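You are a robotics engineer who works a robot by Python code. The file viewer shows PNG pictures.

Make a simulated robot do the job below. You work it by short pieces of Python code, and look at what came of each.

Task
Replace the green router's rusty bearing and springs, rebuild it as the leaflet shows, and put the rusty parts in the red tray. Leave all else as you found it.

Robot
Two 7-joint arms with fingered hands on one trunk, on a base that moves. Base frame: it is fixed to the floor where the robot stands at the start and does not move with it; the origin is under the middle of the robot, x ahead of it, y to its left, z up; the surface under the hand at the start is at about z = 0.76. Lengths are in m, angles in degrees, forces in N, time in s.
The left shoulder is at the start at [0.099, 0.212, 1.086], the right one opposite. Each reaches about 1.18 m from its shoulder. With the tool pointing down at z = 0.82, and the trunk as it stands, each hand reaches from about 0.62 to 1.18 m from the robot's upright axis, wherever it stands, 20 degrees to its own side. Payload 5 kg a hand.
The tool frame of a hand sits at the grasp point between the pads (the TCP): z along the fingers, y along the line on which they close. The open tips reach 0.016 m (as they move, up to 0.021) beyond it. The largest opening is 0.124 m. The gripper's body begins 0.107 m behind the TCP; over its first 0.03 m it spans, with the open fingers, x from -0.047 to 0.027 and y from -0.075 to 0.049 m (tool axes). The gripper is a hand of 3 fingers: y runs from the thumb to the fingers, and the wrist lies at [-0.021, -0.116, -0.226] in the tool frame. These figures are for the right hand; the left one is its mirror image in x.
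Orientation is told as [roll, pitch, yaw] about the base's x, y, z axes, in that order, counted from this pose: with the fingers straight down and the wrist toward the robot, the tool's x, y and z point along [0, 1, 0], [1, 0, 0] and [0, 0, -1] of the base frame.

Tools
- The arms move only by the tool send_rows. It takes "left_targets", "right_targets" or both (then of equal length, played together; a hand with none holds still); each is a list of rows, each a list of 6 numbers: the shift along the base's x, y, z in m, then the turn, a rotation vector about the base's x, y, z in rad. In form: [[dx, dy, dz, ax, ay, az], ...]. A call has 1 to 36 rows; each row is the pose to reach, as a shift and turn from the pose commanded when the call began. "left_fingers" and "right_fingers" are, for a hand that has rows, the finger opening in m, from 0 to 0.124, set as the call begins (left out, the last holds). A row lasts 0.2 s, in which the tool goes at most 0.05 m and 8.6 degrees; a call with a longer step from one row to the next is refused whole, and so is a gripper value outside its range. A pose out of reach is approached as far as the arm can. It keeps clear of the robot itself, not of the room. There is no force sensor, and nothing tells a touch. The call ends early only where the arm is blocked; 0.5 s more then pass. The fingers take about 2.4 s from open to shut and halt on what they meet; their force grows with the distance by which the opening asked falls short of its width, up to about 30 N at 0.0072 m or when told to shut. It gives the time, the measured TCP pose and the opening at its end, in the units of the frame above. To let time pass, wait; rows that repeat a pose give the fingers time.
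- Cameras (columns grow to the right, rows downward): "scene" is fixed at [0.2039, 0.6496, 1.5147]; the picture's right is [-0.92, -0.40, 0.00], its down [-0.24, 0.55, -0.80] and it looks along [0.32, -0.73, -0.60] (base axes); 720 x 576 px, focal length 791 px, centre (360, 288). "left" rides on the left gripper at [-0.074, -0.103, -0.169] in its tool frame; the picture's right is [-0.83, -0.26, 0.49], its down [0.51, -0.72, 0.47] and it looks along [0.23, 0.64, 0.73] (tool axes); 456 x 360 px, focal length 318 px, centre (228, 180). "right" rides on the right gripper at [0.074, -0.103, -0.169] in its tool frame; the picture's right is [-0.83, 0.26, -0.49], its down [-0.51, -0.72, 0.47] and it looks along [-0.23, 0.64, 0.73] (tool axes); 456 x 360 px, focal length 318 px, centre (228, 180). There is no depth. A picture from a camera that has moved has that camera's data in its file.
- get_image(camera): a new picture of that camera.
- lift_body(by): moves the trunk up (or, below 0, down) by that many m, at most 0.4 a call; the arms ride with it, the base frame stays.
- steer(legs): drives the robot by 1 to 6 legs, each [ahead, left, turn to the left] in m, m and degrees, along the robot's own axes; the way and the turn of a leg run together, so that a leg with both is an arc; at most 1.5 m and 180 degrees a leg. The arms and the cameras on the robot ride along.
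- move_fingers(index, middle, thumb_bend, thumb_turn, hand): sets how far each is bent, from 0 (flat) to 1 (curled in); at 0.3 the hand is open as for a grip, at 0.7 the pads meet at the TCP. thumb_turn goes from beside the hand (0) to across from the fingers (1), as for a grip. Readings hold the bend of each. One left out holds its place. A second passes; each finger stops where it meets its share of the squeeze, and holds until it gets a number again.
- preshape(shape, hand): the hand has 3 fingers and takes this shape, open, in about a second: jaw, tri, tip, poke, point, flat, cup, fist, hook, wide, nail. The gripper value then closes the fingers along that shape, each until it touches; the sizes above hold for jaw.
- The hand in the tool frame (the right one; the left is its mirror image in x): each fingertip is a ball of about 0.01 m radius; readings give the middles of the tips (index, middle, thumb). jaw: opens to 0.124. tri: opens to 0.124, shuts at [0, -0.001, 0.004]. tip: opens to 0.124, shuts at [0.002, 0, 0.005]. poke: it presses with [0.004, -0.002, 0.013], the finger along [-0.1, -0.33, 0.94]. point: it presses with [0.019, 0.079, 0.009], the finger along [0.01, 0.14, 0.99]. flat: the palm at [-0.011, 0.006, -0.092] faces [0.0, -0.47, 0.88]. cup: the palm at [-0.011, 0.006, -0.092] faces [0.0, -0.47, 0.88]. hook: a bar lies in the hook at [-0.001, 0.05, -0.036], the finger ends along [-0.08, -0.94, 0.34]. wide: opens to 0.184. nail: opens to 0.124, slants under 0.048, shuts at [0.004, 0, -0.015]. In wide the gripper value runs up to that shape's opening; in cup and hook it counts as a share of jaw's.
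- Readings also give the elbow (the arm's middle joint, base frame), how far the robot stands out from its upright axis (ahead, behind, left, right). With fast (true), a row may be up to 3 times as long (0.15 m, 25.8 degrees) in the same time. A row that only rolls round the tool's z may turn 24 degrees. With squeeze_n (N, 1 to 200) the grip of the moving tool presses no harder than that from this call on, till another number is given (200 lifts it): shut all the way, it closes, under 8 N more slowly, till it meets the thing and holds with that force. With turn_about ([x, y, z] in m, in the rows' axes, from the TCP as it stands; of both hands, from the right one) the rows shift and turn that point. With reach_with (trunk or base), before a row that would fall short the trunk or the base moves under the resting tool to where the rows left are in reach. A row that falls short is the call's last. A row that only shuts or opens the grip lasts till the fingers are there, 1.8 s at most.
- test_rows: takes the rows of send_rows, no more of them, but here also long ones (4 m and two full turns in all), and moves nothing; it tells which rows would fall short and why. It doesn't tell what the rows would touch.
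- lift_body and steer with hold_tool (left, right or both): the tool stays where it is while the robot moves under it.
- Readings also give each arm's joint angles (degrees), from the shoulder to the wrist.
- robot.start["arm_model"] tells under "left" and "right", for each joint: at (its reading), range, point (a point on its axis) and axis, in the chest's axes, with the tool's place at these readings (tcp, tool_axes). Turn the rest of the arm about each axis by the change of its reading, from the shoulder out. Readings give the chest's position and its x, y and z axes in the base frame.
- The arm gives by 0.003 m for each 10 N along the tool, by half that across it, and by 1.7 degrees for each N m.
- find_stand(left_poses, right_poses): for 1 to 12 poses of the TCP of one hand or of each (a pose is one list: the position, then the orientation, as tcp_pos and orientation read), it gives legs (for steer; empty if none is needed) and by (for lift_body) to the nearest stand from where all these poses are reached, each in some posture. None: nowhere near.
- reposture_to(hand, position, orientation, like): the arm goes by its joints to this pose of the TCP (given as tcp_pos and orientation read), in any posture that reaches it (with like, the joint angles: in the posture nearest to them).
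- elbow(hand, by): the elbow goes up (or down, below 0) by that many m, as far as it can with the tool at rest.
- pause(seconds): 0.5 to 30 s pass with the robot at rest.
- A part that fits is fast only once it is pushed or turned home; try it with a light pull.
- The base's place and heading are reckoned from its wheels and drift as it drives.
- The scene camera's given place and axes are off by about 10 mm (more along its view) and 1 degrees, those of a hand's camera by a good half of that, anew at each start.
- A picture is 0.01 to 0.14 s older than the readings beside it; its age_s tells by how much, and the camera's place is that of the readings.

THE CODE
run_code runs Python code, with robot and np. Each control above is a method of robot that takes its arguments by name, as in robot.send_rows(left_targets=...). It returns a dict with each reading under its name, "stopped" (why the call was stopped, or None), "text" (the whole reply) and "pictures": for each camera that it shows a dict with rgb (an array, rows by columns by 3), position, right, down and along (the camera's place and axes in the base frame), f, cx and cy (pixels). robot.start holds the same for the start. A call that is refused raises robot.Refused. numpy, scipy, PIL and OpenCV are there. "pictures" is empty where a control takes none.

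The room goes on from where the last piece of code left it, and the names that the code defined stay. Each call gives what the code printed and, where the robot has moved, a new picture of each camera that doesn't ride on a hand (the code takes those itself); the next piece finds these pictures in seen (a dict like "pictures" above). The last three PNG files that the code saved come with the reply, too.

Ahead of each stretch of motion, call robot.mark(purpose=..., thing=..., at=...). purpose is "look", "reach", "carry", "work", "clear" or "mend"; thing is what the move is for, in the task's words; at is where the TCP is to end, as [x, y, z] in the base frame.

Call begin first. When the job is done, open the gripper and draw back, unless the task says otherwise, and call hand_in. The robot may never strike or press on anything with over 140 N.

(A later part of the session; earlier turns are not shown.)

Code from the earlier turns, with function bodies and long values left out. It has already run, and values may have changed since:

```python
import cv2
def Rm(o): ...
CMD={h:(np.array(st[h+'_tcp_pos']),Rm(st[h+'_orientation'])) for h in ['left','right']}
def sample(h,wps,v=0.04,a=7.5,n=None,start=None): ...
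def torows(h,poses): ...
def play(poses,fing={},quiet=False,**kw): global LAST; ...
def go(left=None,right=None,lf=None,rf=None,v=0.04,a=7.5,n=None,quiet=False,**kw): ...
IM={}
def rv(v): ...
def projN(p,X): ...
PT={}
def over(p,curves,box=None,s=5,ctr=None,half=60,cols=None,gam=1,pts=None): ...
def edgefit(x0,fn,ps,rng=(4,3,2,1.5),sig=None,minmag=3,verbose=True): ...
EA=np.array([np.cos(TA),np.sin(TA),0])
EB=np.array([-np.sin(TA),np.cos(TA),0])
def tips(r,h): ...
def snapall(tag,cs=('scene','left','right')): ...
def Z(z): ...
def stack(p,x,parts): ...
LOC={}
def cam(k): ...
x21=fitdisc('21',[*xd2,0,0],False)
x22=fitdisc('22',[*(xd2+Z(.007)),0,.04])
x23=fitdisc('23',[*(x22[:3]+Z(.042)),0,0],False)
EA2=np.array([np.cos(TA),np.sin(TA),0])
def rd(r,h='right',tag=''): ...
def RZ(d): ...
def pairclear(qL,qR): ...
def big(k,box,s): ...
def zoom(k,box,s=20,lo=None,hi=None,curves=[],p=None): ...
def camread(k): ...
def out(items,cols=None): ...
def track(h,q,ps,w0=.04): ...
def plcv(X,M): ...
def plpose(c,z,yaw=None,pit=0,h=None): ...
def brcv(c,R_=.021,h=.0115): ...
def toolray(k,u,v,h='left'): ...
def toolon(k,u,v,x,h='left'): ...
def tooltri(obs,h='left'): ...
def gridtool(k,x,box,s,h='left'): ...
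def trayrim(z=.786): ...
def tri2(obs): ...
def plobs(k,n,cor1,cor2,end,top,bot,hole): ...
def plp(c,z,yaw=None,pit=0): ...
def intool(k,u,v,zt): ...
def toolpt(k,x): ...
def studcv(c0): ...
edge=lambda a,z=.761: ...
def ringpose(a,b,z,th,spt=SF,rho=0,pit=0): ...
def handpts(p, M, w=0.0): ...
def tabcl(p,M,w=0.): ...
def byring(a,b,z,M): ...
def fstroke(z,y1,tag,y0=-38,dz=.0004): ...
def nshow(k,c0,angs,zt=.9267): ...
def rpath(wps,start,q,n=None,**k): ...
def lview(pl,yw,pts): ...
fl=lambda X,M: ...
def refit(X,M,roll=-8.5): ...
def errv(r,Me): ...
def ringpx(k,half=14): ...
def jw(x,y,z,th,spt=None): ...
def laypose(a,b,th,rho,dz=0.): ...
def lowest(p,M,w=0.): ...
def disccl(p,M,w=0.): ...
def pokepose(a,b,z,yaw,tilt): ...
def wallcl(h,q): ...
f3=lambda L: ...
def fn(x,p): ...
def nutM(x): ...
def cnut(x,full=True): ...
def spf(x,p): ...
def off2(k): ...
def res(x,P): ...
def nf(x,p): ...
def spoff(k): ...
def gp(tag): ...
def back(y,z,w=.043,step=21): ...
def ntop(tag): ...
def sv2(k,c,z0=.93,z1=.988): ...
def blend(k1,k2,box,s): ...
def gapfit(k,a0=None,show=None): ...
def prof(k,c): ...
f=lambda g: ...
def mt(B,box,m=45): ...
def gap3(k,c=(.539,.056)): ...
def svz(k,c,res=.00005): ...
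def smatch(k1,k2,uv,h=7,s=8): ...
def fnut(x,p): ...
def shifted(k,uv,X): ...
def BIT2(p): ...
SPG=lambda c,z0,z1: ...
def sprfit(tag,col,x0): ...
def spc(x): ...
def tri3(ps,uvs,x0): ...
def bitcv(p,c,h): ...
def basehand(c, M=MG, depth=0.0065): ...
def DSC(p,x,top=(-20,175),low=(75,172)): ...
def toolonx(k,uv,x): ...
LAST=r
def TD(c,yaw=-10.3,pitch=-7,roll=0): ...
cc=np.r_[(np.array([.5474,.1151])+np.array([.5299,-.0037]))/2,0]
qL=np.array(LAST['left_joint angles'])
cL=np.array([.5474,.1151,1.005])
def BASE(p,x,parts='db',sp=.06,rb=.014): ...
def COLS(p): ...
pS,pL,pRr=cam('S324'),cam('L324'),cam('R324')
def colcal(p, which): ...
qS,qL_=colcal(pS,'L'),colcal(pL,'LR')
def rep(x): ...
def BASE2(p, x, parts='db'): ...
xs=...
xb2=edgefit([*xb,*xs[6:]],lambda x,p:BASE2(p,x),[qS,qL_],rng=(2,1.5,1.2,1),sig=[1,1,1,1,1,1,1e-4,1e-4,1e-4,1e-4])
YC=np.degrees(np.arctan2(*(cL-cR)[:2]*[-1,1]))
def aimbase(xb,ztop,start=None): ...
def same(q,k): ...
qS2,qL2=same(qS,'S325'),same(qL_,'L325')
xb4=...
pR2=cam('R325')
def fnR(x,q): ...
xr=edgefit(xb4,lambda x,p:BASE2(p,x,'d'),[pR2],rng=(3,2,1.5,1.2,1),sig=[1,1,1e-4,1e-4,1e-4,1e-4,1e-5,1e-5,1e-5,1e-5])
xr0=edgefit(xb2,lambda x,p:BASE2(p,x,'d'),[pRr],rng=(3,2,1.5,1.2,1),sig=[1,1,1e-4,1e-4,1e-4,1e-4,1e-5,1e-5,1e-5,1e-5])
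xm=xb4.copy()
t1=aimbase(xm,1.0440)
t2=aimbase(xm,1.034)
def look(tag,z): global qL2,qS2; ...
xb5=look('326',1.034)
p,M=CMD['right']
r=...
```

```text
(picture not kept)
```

```python
for n,uv in [('disc tex L',(262,280)),('disc tex near',(300,318)),('disc tex R',(345,305)),('hole L',(288,287)),('rim left',(236,295)),('rim near',(305,338)),('rim nearR',(345,330)),('plate NL',(365,372)),('body',(283,428)),('knobL',(253,413)),('body base',(345,462)),('jig',(335,500))]:
    print(n,[smatch(k,'S327',uv) for k in ['S3','S4','S12']])
for k in ['S3','S12','S327']:
    p_=same(qS,k)
    xs_=edgefit([*cc[:2],1.0135,0,0,-.148,*xs[6:]],lambda x,p:BASE2(p,x,'d'),[p_],rng=(2,1.5,1.2,1),sig=[.001,1e-5,.003,1e-4,1e-4,1e-4,1e-5,1e-5,1e-5,1e-5])
out([big('S3',(220,225,400,475),5),big('S327',(220,225,400,475),5)])
```

```text
disc tex L [(np.float64(-0.38), np.float64(1.88), 0.57), (np.float64(-0.62), np.float64(1.88), 0.7), (np.float64(-1.0), np.float64(2.0), 0.63)]
disc tex near [(np.float64(-0.62), np.float64(-4.0), 0.3), (np.float64(-1.5), np.float64(-4.0), 0.38), (np.float64(-1.25), np.float64(-4.0), 0.4)]
disc tex R [(np.float64(3.38), np.float64(-2.62), 0.81), (np.float64(3.5), np.float64(-2.62), 0.77), (np.float64(3.12), np.float64(-2.75), 0.77)]
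hole L [(np.float64(0.12), np.float64(-0.12), 0.94), (np.float64(0.25), np.float64(-0.12), 0.9), (np.float64(0.0), np.float64(-0.25), 0.92)]
rim left [(np.float64(0.0), np.float64(-1.88), 0.87), (np.float64(0.0), np.float64(-2.0), 0.84), (np.float64(-0.25), np.float64(-1.0), 0.86)]
rim near [(np.float64(-2.5), np.float64(-0.12), 0.82), (np.float64(-2.5), np.float64(-0.12), 0.82), (np.float64(-2.5), np.float64(-0.12), 0.8)]
rim nearR [(np.float64(2.38), np.float64(-1.0), 0.97), (np.float64(2.38), np.float64(-1.0), 0.97), (np.float64(-1.12), np.float64(0.0), 0.96)]
plate NL [(np.float64(0.62), np.float64(-0.5), 0.9), (np.float64(0.62), np.float64(-0.5), 0.86), (np.float64(-1.62), np.float64(1.12), 0.8)]
body [(np.float64(1.38), np.float64(0.0), 0.98), (np.float64(1.38), np.float64(0.0), 0.98), (np.float64(-0.25), np.float64(-0.88), 0.96)]
knobL [(np.float64(3.25), np.float64(-3.75), 0.7), (np.float64(3.25), np.float64(-3.75), 0.71), (np.float64(1.88), np.float64(-4.0), 0.74)]
body base [(np.float64(-0.62), np.float64(-0.12), 0.97), (np.float64(-0.62), np.float64(-0.12), 0.97), (np.float64(-0.25), np.float64(0.0), 0.99)]
jig [(np.float64(0.0), np.float64(0.0), 1.0), (np.float64(0.0), np.float64(0.0), 1.0), (np.float64(0.0), np.float64(0.0), 1.0)]
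fit [ 0.5387  0.0557  1.0134 -0.      0.     -0.148   0.0806  0.0807  0.0169  0.0046] [(179, np.float64(0.2))]
fit [ 0.5382  0.0557  1.0135 -0.      0.     -0.148   0.0806  0.0807  0.0169  0.0046] [(171, np.float64(0.2))]
fit [ 0.5384  0.0557  1.0137  0.      0.     -0.148   0.0806  0.0807  0.0169  0.0046] [(173, np.float64(0.2))]
at 1107 s; pictures: v411.png
```

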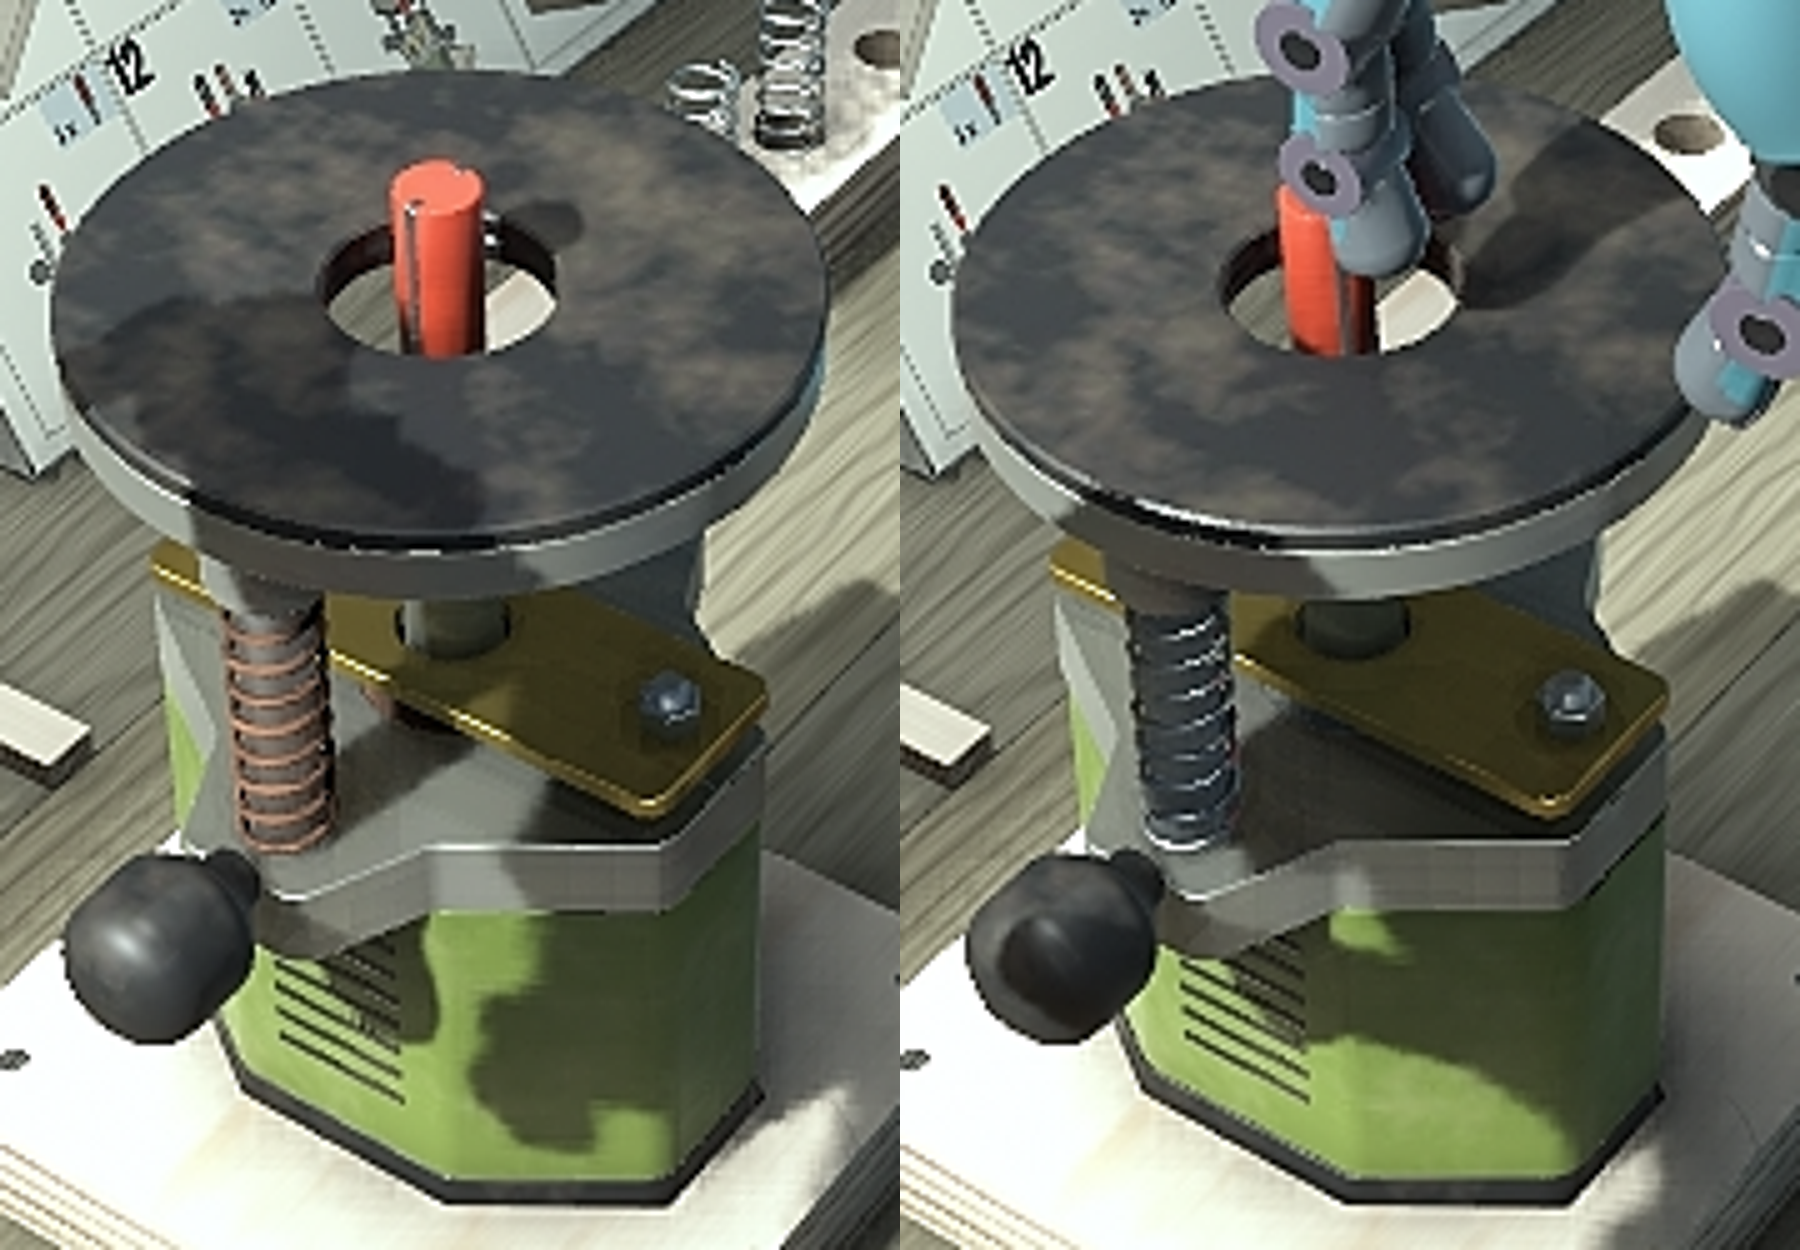

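```python
def topview(p,c,half=.085,res=.00025):
    g=np.arange(-half,half,res);X,Y=np.meshgrid(g,g)
    P=np.array(c)+(-Y[...,None])*EA+(-X[...,None])*EB
    uv=projN(p,P)-.5
    return cv2.remap(p['rgb'],uv[...,0].astype('f4'),uv[...,1].astype('f4'),cv2.INTER_CUBIC)
def polar(p,c,r0=.03,r1=.075):
    th=np.radians(np.arange(0,360,.25));rr=np.arange(r0,r1,.0005)
    P=np.array(c)+np.stack([rr[:,None]*np.cos(th),rr[:,None]*np.sin(th),0*rr[:,None]*th],-1)
    uv=projN(p,P)-.5;a=cv2.remap(p['rgb'].astype('f4'),uv[...,0].astype('f4'),uv[...,1].astype('f4'),cv2.INTER_CUBIC)
    f=(a[...,0]-a[...,2])/(a.sum(-1)+10);return cv2.GaussianBlur(f,(0,0),2)-cv2.GaussianBlur(f,(0,0),25)
c3=[.5387,.0557,1.0134];c4=[.5384,.0557,1.0137]
Pa,Pb=polar(same(qS,'S3'),c3),polar(same(qS,'S327'),c4)
for a0 in range(20,340,30):
    T=Pa[:,(a0-12)*4:(a0+18)*4];W=Pb[:,(a0-20)*4:(a0+26)*4]
    if W.shape[1]>T.shape[1]:
        m=cv2.matchTemplate(W,T,cv2.TM_CCOEFF_NORMED)[0];print(a0,m.argmax()/4-8,m.max().round(2))
tv=[topview(same(qS,k),c) for k,c in(('S3',c3),('S327',c4))]
out([(255*np.clip(t/150.,0,1)).astype('u1') for t in tv]+[zoom('S3',(252,325,298,365),15),zoom('S327',(252,325,298,365),15)],2)
```

```text
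20 5.25 0.97
50 5.75 0.98
80 5.75 0.96
110 5.0 0.91
140 6.0 0.95
170 5.75 0.84
200 5.5 0.91
230 3.25 0.76
260 -8.0 0.11
290 -6.75 0.07
320 6.5 0.8
at 1107 s; pictures: v412.png
```

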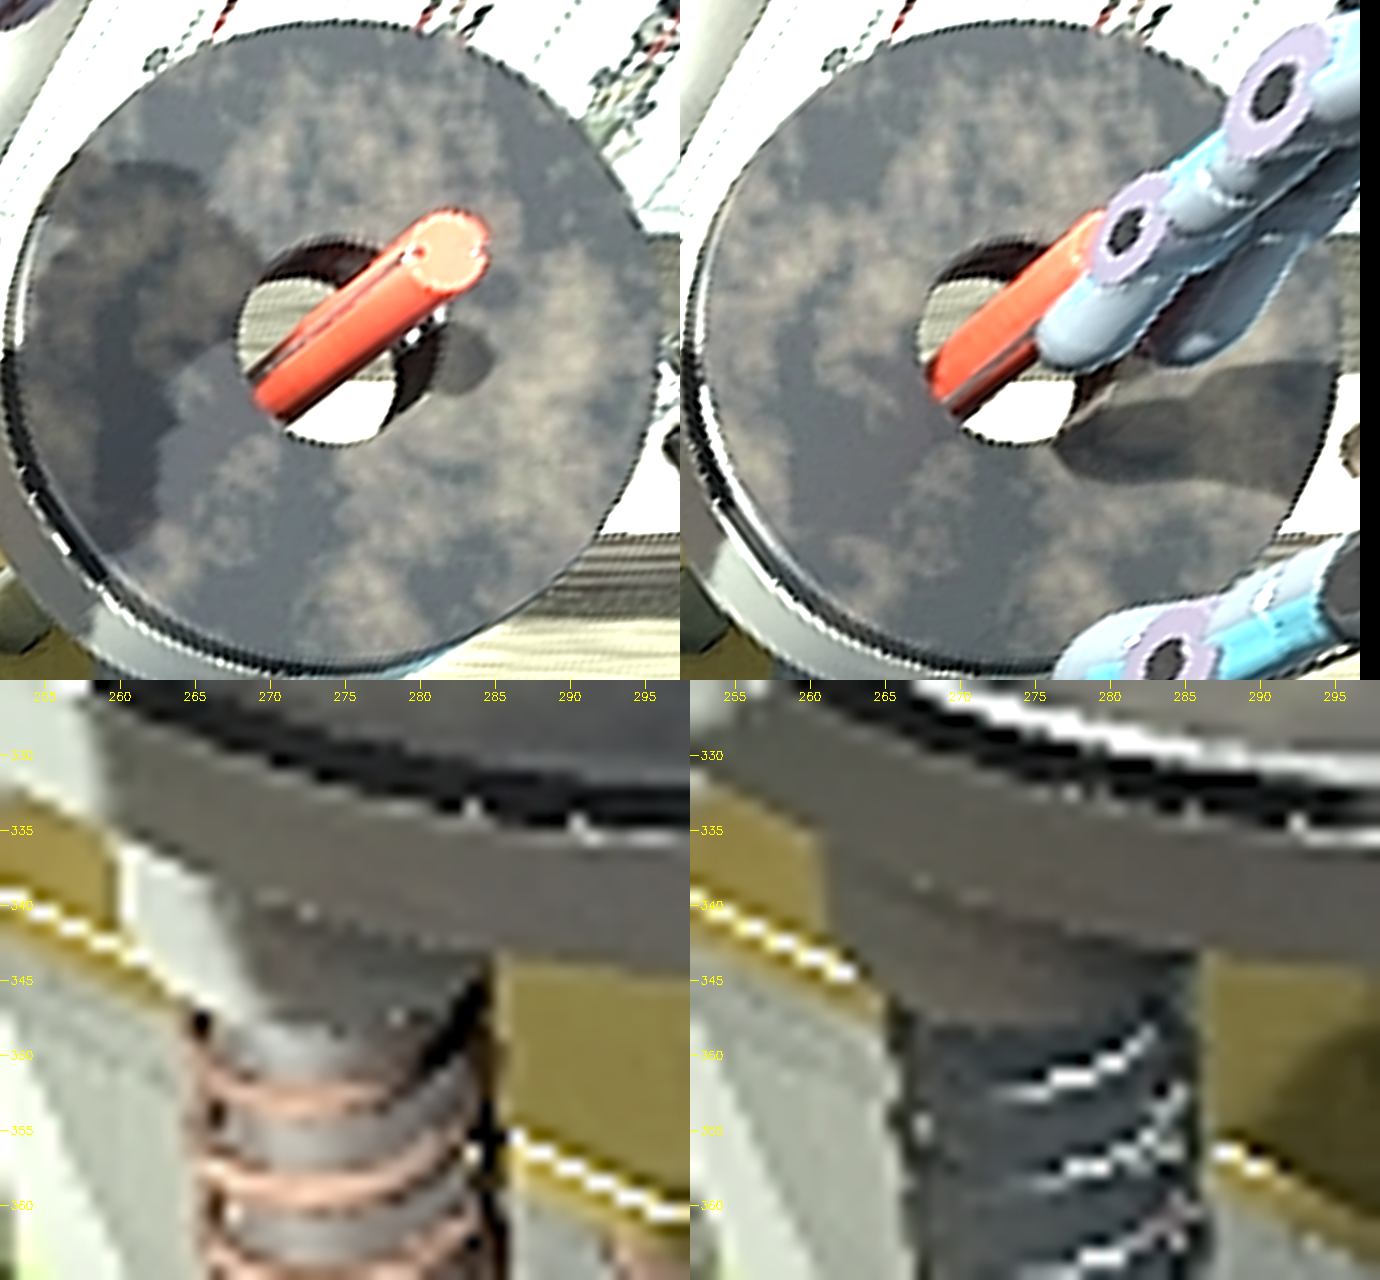

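```python
def texyaw(p,c,tilt=(0,0)):
    M=rv([*tilt,0]);th=np.radians(np.arange(0,360,.25));rr=np.arange(.03,.075,.0005)
    P=np.array(c)+np.stack([rr[:,None]*np.cos(th),rr[:,None]*np.sin(th),0*rr[:,None]*th],-1)@M.T
    uv=projN(p,P)-.5;a=cv2.remap(p['rgb'].astype('f4'),uv[...,0].astype('f4'),uv[...,1].astype('f4'),cv2.INTER_CUBIC)
    f=(a[...,0]-a[...,2])/(a.sum(-1)+10);Pb=cv2.GaussianBlur(f,(0,0),2)-cv2.GaussianBlur(f,(0,0),25);o=[]
    for a0 in range(30,200,30):
        T=Pa[:,(a0-12)*4:(a0+18)*4];W=Pb[:,(a0-24)*4:(a0+30)*4]
        m=cv2.matchTemplate(W,T,cv2.TM_CCOEFF_NORMED)[0];o.append((float(m.argmax()/4-12),round(float(m.max()),2)))
    return o
print('S12',texyaw(same(qS,'S12'),[.5382,.0557,1.0135]))
for k,xx in [('S21',x21),('S22',x22),('S23',x23),('S324',xb2),('S325',xb4),('S326',xb5)]:
    print(k,np.round(xx[:5],4),texyaw(same(qS,k),xx[:3],xx[3:5]))
print([k for k in PT if k.startswith('l')],[PT[k] for k in PT if k.startswith('l')])
out([big('L324',(235,130,300,225),12),big('S0',(290,140,390,230),10)])
```

```text
S12 [(-0.25, 0.97), (-0.5, 0.98), (-0.25, 0.97), (-0.25, 0.94), (-0.25, 0.93), (-0.25, 0.99)]
S21 [ 0.5382  0.0574  1.0147 -0.0059 -0.0035] [(3.0, 0.92), (4.0, 0.94), (3.75, 0.95), (3.25, 0.91), (3.5, 0.92), (2.25, 0.92)]
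S22 [ 0.5396  0.0574  1.0211 -0.0031  0.0291] [(2.25, 0.87), (4.75, 0.9), (4.0, 0.88), (3.75, 0.81), (4.25, 0.89), (2.25, 0.86)]
S23 [ 0.5385  0.0562  1.0649  0.014  -0.0157] [(2.5, 0.92), (4.0, 0.94), (4.0, 0.92), (3.75, 0.85), (3.75, 0.9), (1.75, 0.87)]
S324 [0.5401 0.0555 1.0673 0.0427 0.0278] [(5.25, 0.95), (6.25, 0.98), (6.5, 0.91), (5.5, 0.84), (5.75, 0.91), (4.0, 0.82)]
S325 [ 0.5366  0.0538  1.0441 -0.0012 -0.007 ] [(4.5, 0.96), (4.75, 0.98), (5.25, 0.93), (4.25, 0.83), (4.25, 0.89), (2.5, 0.84)]
S326 [ 0.5384  0.0556  1.0351 -0.0036  0.001 ] [(4.75, 0.94), (5.5, 0.98), (5.75, 0.91), (4.75, 0.8), (4.75, 0.89), (3.0, 0.82)]
['lTL', 'lBR', 'lTR', 'lBL', 'lf_24_24', 'lf_56_24', 'lf_88_24', 'lf_120_24', 'lf_152_24', 'lf_184_24', 'lf_248_24', 'lf_280_24', 'lf_312_24', 'lf_344_24', 'lf_376_24', 'lf_24_56', 'lf_56_56', 'lf_88_56', 'lf_120_56', 'lf_152_56', 'lf_184_56', 'lf_216_56', 'lf_248_56', 'lf_280_56', 'lf_312_56', 'lf_344_56', 'lf_376_56', 'lf_24_88', 'lf_56_88', 'lf_88_88', 'lf_120_88', 'lf_152_88', 'lf_184_88', 'lf_216_88', 'lf_248_88', 'lf_280_88', 'lf_312_88', 'lf_344_88', 'lf_376_88', 'lf_24_120', 'lf_56_120', 'lf_88_120', 'lf_120_120', 'lf_152_120', 'lf_184_120', 'lf_216_120', 'lf_248_120', 'lf_280_120', 'lf_312_120', 'lf_344_120', 'lf_376_120', 'lf_24_152', 'lf_56_152', 'lf_88_152', 'lf_120_152', 'lf_152_152', 'lf_184_152', 'lf_216_152', 'lf_248_152', 'lf_280_152', 'lf_312_152', 'lf_344_152', 'lf_376_152', 'lf_24_184', 'lf_56_184', 'lf_88_184', 'lf_120_184', 'lf_152_184', 'lf_184_184', 'lf_216_184', 'lf_248_184', 'lf_280_184', 'lf_312_184', 'lf_344_184', 'lf_376_184', 'lf_24_216', 'lf_56_216', 'lf_88_216', 'lf_120_216', 'lf_152_216', 'lf_184_216', 'lf_216_216', 'lf_248_216', 'lf_280_216', 'lf_312_216', 'lf_344_216', 'lf_376_216', 'lf_24_248', 'lf_56_248', 'lf_88_248',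 'lf_120_248', 'lf_152_248', 'lf_184_248', 'lf_216_248', 'lf_248_248', 'lf_280_248', 'lf_312_248', 'lf_344_248', 'lf_376_248'] [array([ 0.9124, -0.1294,  1.0248]), array([ 0.6948, -0.5188,  0.763 ]), array([ 0.8372, -0.5401,  1.0249]), array([ 0.765 , -0.1037,  0.7666]), array([ 0.8969, -0.1509,  1.0038]), array([ 0.8915, -0.1825,  1.0037]), array([ 0.886 , -0.214 ,  1.0038]), array([ 0.8806, -0.2456,  1.0037]), array([ 0.8749, -0.2771,  1.0041]), array([ 0.8696, -0.3087,  1.0041]), array([ 0.8588, -0.3721,  1.0039]), array([ 0.8534, -0.4037,  1.0039]), array([ 0.8483, -0.4358,  1.0038]), array([ 0.8425, -0.4661,  1.0041]), array([ 0.8361, -0.4973,  1.0042]), array([ 0.881 , -0.1483,  0.9761]), array([ 0.8756, -0.1798,  0.9762]), array([ 0.8702, -0.2114,  0.9761]), array([ 0.8647, -0.2429,  0.9761]), array([ 0.8593, -0.2745,  0.9763]), array([ 0.854 , -0.306 ,  0.9765]), array([ 0.8485, -0.3378,  0.9764]), array([ 0.843 , -0.3689,  0.9764]), array([ 0.8373, -0.4003,  0.9763]), array([ 0.832 , -0.4319,  0.9764]), array([ 0.8265, -0.4634,  0.9764]), array([ 0.8209, -0.4948,  0.9764]), array([ 0.8654, -0.1456,  0.9483]), array([ 0.8599, -0.1771,  0.9483]), array([ 0.8544, -0.2086,  0.9485]), array([ 0.8489, -0.2401,  0.9486]), array([ 0.8437, -0.2719,  0.9486]), array([ 0.8375, -0.3025,  0.949 ]), array([ 0.8342, -0.3378,  0.9478]), array([ 0.8272, -0.3661,  0.9486]), array([ 0.8215, -0.3976,  0.9487]), array([ 0.8164, -0.4291,  0.9486]), array([ 0.8105, -0.4605,  0.9487]), array([ 0.8053, -0.4921,  0.9487]), array([ 0.8493, -0.1428,  0.9208]), array([ 0.8439, -0.1744,  0.9208]), array([ 0.8386, -0.2059,  0.9208]), array([ 0.833 , -0.2373,  0.9209]), array([ 0.8277, -0.2691,  0.9209]), array([ 0.8221, -0.3001,  0.9212]), array([ 0.8167, -0.3319,  0.9211]), array([ 0.8115, -0.3634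,  0.9209]), array([ 0.8059, -0.3949,  0.9209]), array([ 0.8003, -0.4264,  0.921 ]), array([ 0.7949, -0.4578,  0.9211]), array([ 0.7895, -0.4894,  0.921 ]), array([ 0.8336, -0.1401,  0.8929]), array([ 0.8282, -0.1716,  0.8932]), array([ 0.823 , -0.2033,  0.8932]), array([ 0.8173, -0.2347,  0.8932]), array([ 0.8119, -0.2662,  0.8932]), array([ 0.8064, -0.2977,  0.8932]), array([ 0.8011, -0.3292,  0.8932]), array([ 0.7956, -0.3607,  0.8934]), array([ 0.7902, -0.3922,  0.8933]), array([ 0.7846, -0.4237,  0.8933]), array([ 0.7792, -0.4551,  0.8934]), array([ 0.7737, -0.4866,  0.8934]), array([ 0.8179, -0.1374,  0.8655]), array([ 0.8124, -0.1689,  0.8655]), array([ 0.8071, -0.2005,  0.8653]), array([ 0.8016, -0.232 ,  0.8655]), array([ 0.7962, -0.2635,  0.8656]), array([ 0.7907, -0.295 ,  0.8656]), array([ 0.7853, -0.3266,  0.8655]), array([ 0.7797, -0.3579,  0.8656]), array([ 0.7744, -0.3895,  0.8656]), array([ 0.7689, -0.4209,  0.8657]), array([ 0.7635, -0.4524,  0.8657]), array([ 0.7581, -0.4839,  0.8657]), array([ 0.8021, -0.1347,  0.838 ]), array([ 0.7966, -0.1662,  0.8378]), array([ 0.7911, -0.1977,  0.838 ]), array([ 0.7857, -0.2292,  0.838 ]), array([ 0.7803, -0.2608,  0.838 ]), array([ 0.7748, -0.2923,  0.8381]), array([ 0.7697, -0.3241,  0.8378]), array([ 0.7641, -0.3552,  0.838 ]), array([ 0.7587, -0.3867,  0.838 ]), array([ 0.753 , -0.4182,  0.8381]), array([ 0.7478, -0.4497,  0.838 ]), array([ 0.7423, -0.4812,  0.838 ]), array([ 0.7863, -0.132 ,  0.8102]), array([ 0.7808, -0.1635,  0.8103]), array([ 0.7756, -0.195 ,  0.8103]), array([ 0.7699, -0.2265,  0.8104]), array([ 0.7644, -0.2579,  0.8105]), array([ 0.7591, -0.2896,  0.8105]), array([ 0.7536, -0.321 ,  0.8106]), array([ 0.7485, -0.3526,  0.8101]), array([ 0.7429, -0.384 ,  0.8103]), array([ 0.7376, -0.4155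,  0.8103]), array([ 0.732 , -0.447 ,  0.8103]), array([ 0.7267, -0.4785,  0.8102])]
at 1107 s; pictures: v413.png
```

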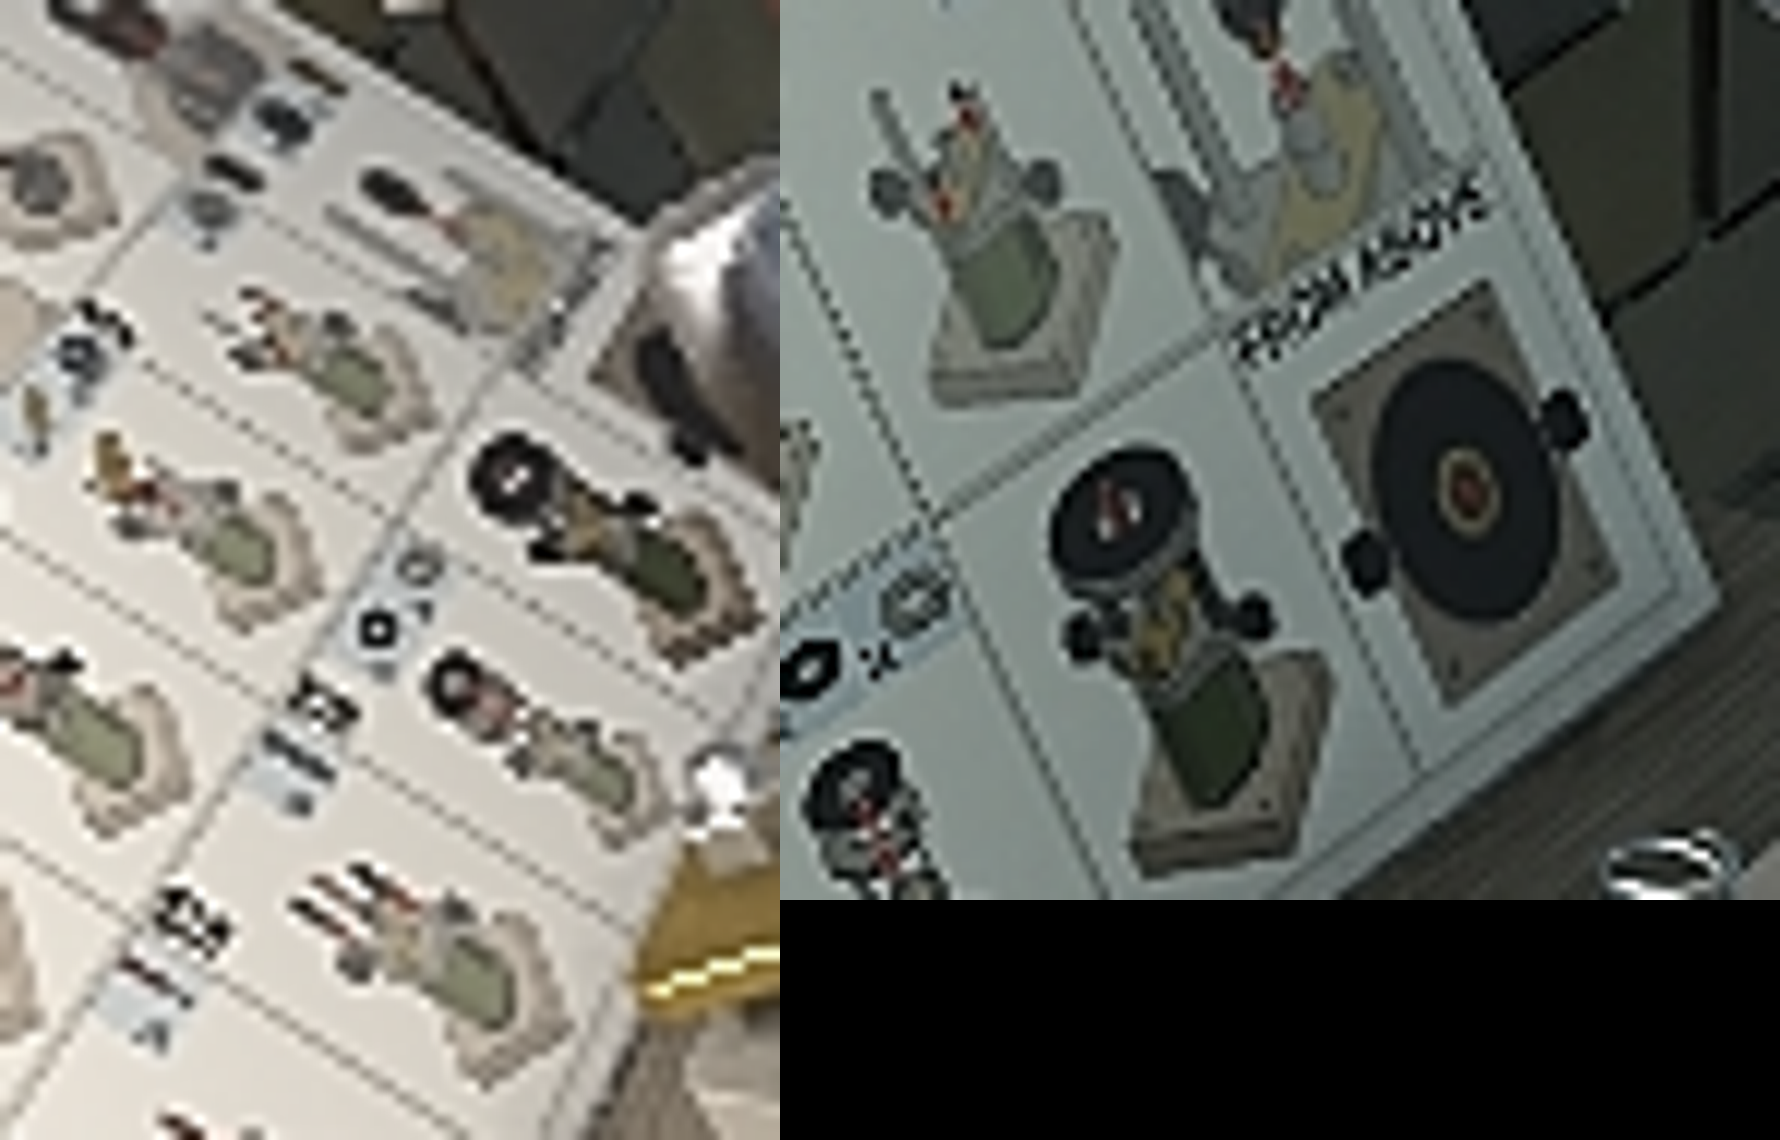

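```python
TLc,TRc,BLc,BRc=[np.array(PT[k]) for k in('lTL','lTR','lBL','lBR')]
def lpt(u,v): return (TLc*(1-u)[...,None]+TRc*u[...,None])*(1-v)[...,None]+(BLc*(1-u)[...,None]+BRc*u[...,None])*v[...,None]
U,V=np.meshgrid(np.linspace(.38,.82,880),np.linspace(.66,1.0,490));PP=lpt(U,V)
cands=[]
for k in IM:
    try: p_=cam(k)
    except Exception: continue
    q=lpt(np.array([.41,.59,.59,.41]),np.array([.7,.7,.96,.96]))
    if ((q-p_['position'])@p_['along']).min()<.05: continue
    uv=projN(p_,q);H,W=p_['rgb'].shape[:2]
    if uv.min()<0 or uv[:,0].max()>W or uv[:,1].max()>H: continue
    uvv=projN(p_,PP[60:430:8,60:420:8]);a=cv2.remap(p_['rgb'],uvv[...,0].astype('f4'),uvv[...,1].astype('f4'),cv2.INTER_LINEAR).astype(float)
    g=a.mean(-1);white=(np.abs(g-np.median(g))<.12*np.median(g)).mean();sat=np.median(a.max(-1)-a.min(-1))/np.median(g)
    cands.append((cv2.contourArea(uv.astype('f4')),k,round(white,2),round(sat,2),int(np.median(g))))
cands=[c for c in sorted(cands,reverse=True) if c[2]>.5 and c[4]>120];print(cands[:12])
ims=[]
for c in cands[:6]:
    p_=cam(c[1]);uv=projN(p_,PP)-.5;ims.append(cv2.remap(p_['rgb'],uv[...,0].astype('f4'),uv[...,1].astype('f4'),cv2.INTER_CUBIC))
out(ims,2)
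for k in ['S3','S4','S12','S21','S327']:
    p_=same(qS,k);print(k,end=' ')
    xs_=edgefit([*cc[:2],1.0135,0,0,-.148,*xs[6:]],lambda x,p:BASE2(p,x,'d'),[p_],rng=(2,1.5,1.2,1),sig=[.001,1e-5,.003,1e-5,1e-5,1e-5,1e-5,1e-5,.003,.003])
```

```text
[(5073.446342596842, 'R312', np.float64(0.62), np.float64(0.03), 136), (2300.548264125129, 'R0', np.float64(0.65), np.float64(0.02), 141), (2104.103470215574, 'R71', np.float64(0.65), np.float64(0.03), 147), (1898.331045795232, 'R72', np.float64(0.65), np.float64(0.03), 151), (1894.9458596648765, 'R164', np.float64(0.55), np.float64(0.03), 162), (1878.4828955365956, 'L32', np.float64(0.64), np.float64(0.07), 180), (1768.0143164701149, 'L193', np.float64(0.65), np.float64(0.07), 181), (1751.2419706753462, 'L187', np.float64(0.63), np.float64(0.07), 173), (1749.9810864836254, 'L202', np.float64(0.65), np.float64(0.07), 175), (1728.7900489798049, 'L185', np.float64(0.65), np.float64(0.07), 179), (1719.803997610783, 'L147', np.float64(0.58), np.float64(0.04), 136), (1619.7200737670064, 'S99', np.float64(0.51), np.float64(0.08), 145)]
S3 fit [ 0.5387  0.0557  1.0134 -0.      0.     -0.148   0.0806  0.0807  0.017   0.0046] [(179, np.float64(0.2))]
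S4 fit [ 0.5387  0.0557  1.0134 -0.      0.     -0.148   0.0806  0.0807  0.017   0.0046] [(176, np.float64(0.2))]
S12 fit [ 0.5382  0.0557  1.0135 -0.      0.     -0.148   0.0806  0.0807  0.0169  0.0046] [(171, np.float64(0.19))]
S21 fit [ 0.5384  0.0557  1.0133  0.     -0.     -0.148   0.0806  0.0807  0.0168  0.0046] [(172, np.float64(0.2))]
S327 fit [ 0.5384  0.0557  1.0137 -0.     -0.     -0.148   0.0806  0.0807  0.0168  0.0045] [(172, np.float64(0.2))]
at 1107 s; pictures: v414.png
```

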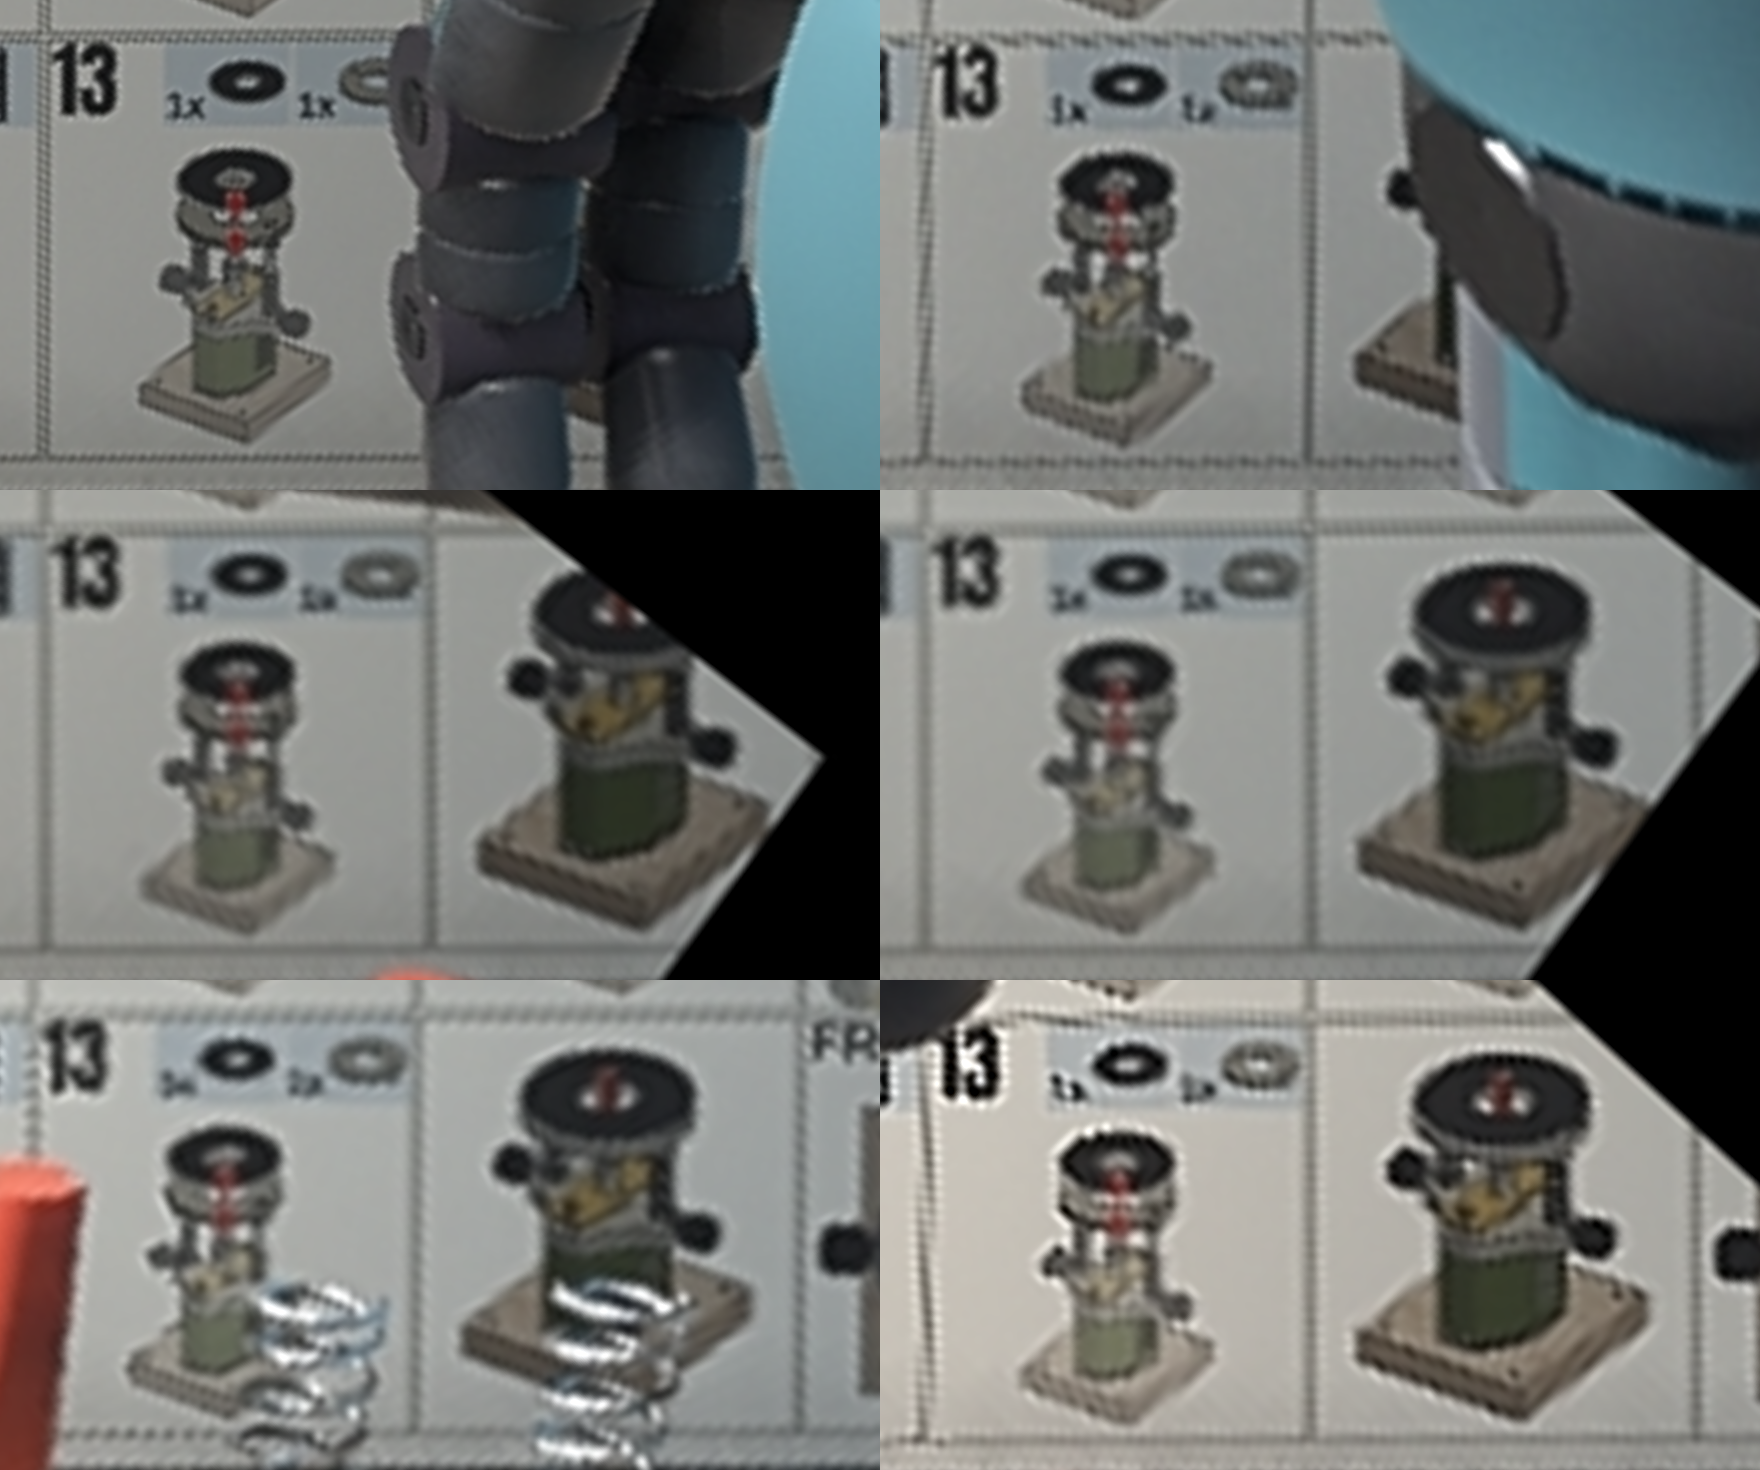

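```python
p,M=CMD['right']
MP=Rm([0,-1.2,-6.0]);cp=np.r_[cc[:2],0]+np.array([0,-.001,0])
w1=[(p+Z(.020)-EA2*.001,M,.014),(cp-EA2*.012+Z(1.062),Rm([0,-3,-6.5]),.02),(cp+Z(1.045),MP,.015),(cp+Z(1.029),MP,.012)]
ps_=sample('right',w1);print(len(ps_),robot.test_rows(right_targets=torows('right',ps_+[(cp+Z(1.017),MP)]))['text'])
qR=np.array(LAST['right_joint angles']);print([ (np.round(q),round(pairclear(qL,q),3)) for q,e in track('right',qR,ps_)][-1])
robot.mark(purpose='reach',thing="the router's base and sole plate",at=[float(v) for v in cp+Z(1.029)])
play({'right':ps_[:2]},quiet=True)
r=play({'right':ps_[2:]},{'right':.088},quiet=True);rd(r);print(tips(r,'right'))
snapall('328')
for c in 'LR': LOC[c+'328']=camread(c+'328')
out([big('S328',(215,190,405,380),5),big('L328',(205,25,395,215),5)])
```

```text
8 every row is in reach
right fingertips at the last pose, as now bent (base frame): [[0.577, 0.063, 1.017], [0.574, 0.038, 1.017], [0.501, 0.059, 1.017]]
(array([ 140.,   26.,  -99.,  119., -114.,   87.,  -80.]), np.float64(0.167))
 t 1109.1 w 0.0868 [0.5378, 0.0549, 1.0321] [0.1, -1.1, -6.2] err [-0.9  0.2  3.1] [0.0122, 0.0534, 0.0055] [-0.0005, -0.0551, 0.0025] None 
[[0.5923 0.0613 1.0276]
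 [0.5895 0.0361 1.0291]
 [0.483  0.0604 1.0285]]
at 1109 s; pictures: scene, v415.png
```

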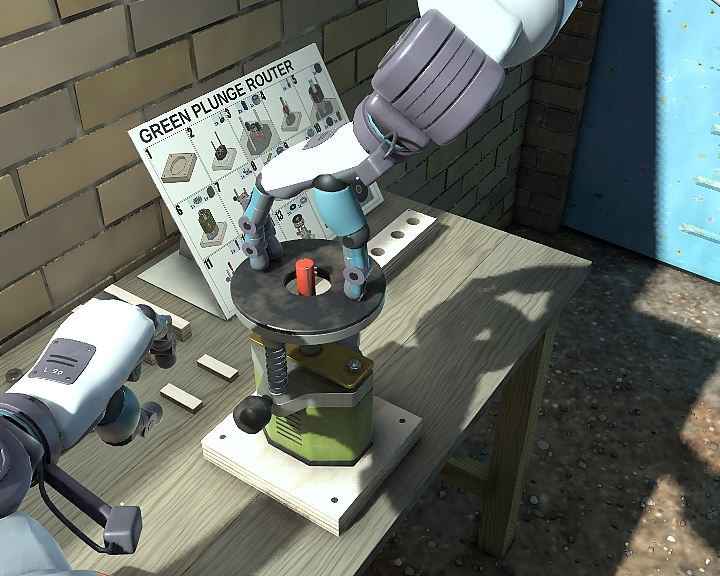

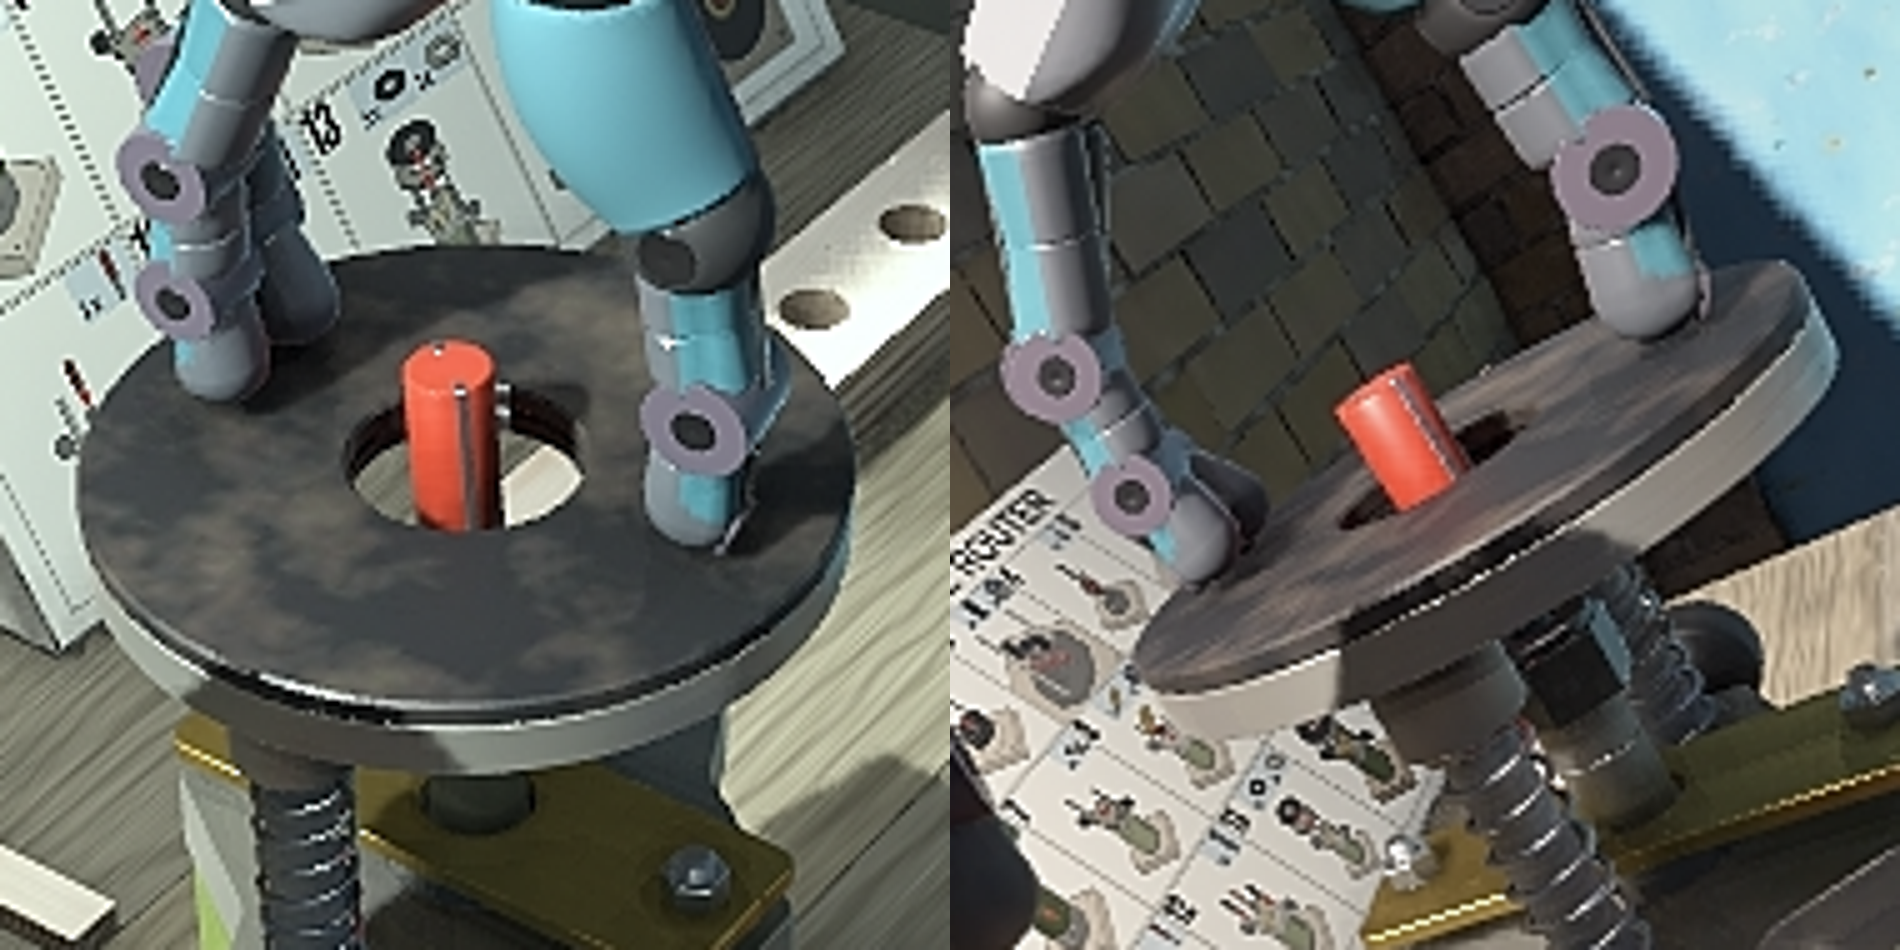

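```python
robot.mark(purpose='work',thing="the router's base and sole plate, pressed home",at=[float(v) for v in cp+Z(1.025)])
r=play({'right':[(cp+Z(z),MP) for z in(1.0255,1.022,1.019,1.018)]},quiet=True);rd(r);print(tips(r,'right'))
snapall('329')
for c in 'LR': LOC[c+'329']=camread(c+'329')
def chk(k,k0='S327'):
    xs_=edgefit([*cc[:2],1.0135,0,0,-.148,*xs[6:]],lambda x,p:BASE2(p,x,'d'),[same(qS,k)],rng=(2,1.5,1.2,1),sig=[.001,1e-5,.003,1e-5,1e-5,1e-5,1e-5,1e-5,.003,.003])
    print('tex',texyaw(same(qS,k),xs_[:3]))
    for n,uv in [('hole L',(288,287)),('rim left',(236,295)),('rim near',(305,338)),('body',(283,428)),('plate NL',(350,385))]: print(n,smatch(k0,k,uv),end='; ')
    print()
chk('S329')
out([blend('S328','S329',(215,200,405,440),5),blend('L328','L329',(205,25,395,265),5)])
```

```text
t 1110.1 w 0.0897 [0.538, 0.0545, 1.0301] [0.1, -1.1, -6.3] err [-0.7 -0.2 12.1] [0.0122, 0.0534, 0.0055] [-0.0015, -0.0559, 0.0045] None 
[[0.5925 0.0608 1.0256]
 [0.589  0.0362 1.0274]
 [0.4824 0.0591 1.0245]]
fit [ 0.5375  0.0557  1.0149  0.     -0.     -0.148   0.0806  0.0807  0.0185  0.0064] [(173, np.float64(0.21))]
tex [(6.5, 0.95), (6.0, 0.95), (6.75, 0.86), (5.25, 0.81), (3.5, 0.69), (6.0, 0.09)]
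hole L (np.float64(0.12), np.float64(0.0), 0.96); rim left (np.float64(0.38), np.float64(-0.25), 0.95); rim near (np.float64(2.5), np.float64(0.88), 0.97); body (np.float64(0.0), np.float64(0.0), 0.99); plate NL (np.float64(0.0), np.float64(0.0), 0.99);
at 1110 s; pictures: scene, v416.png
```

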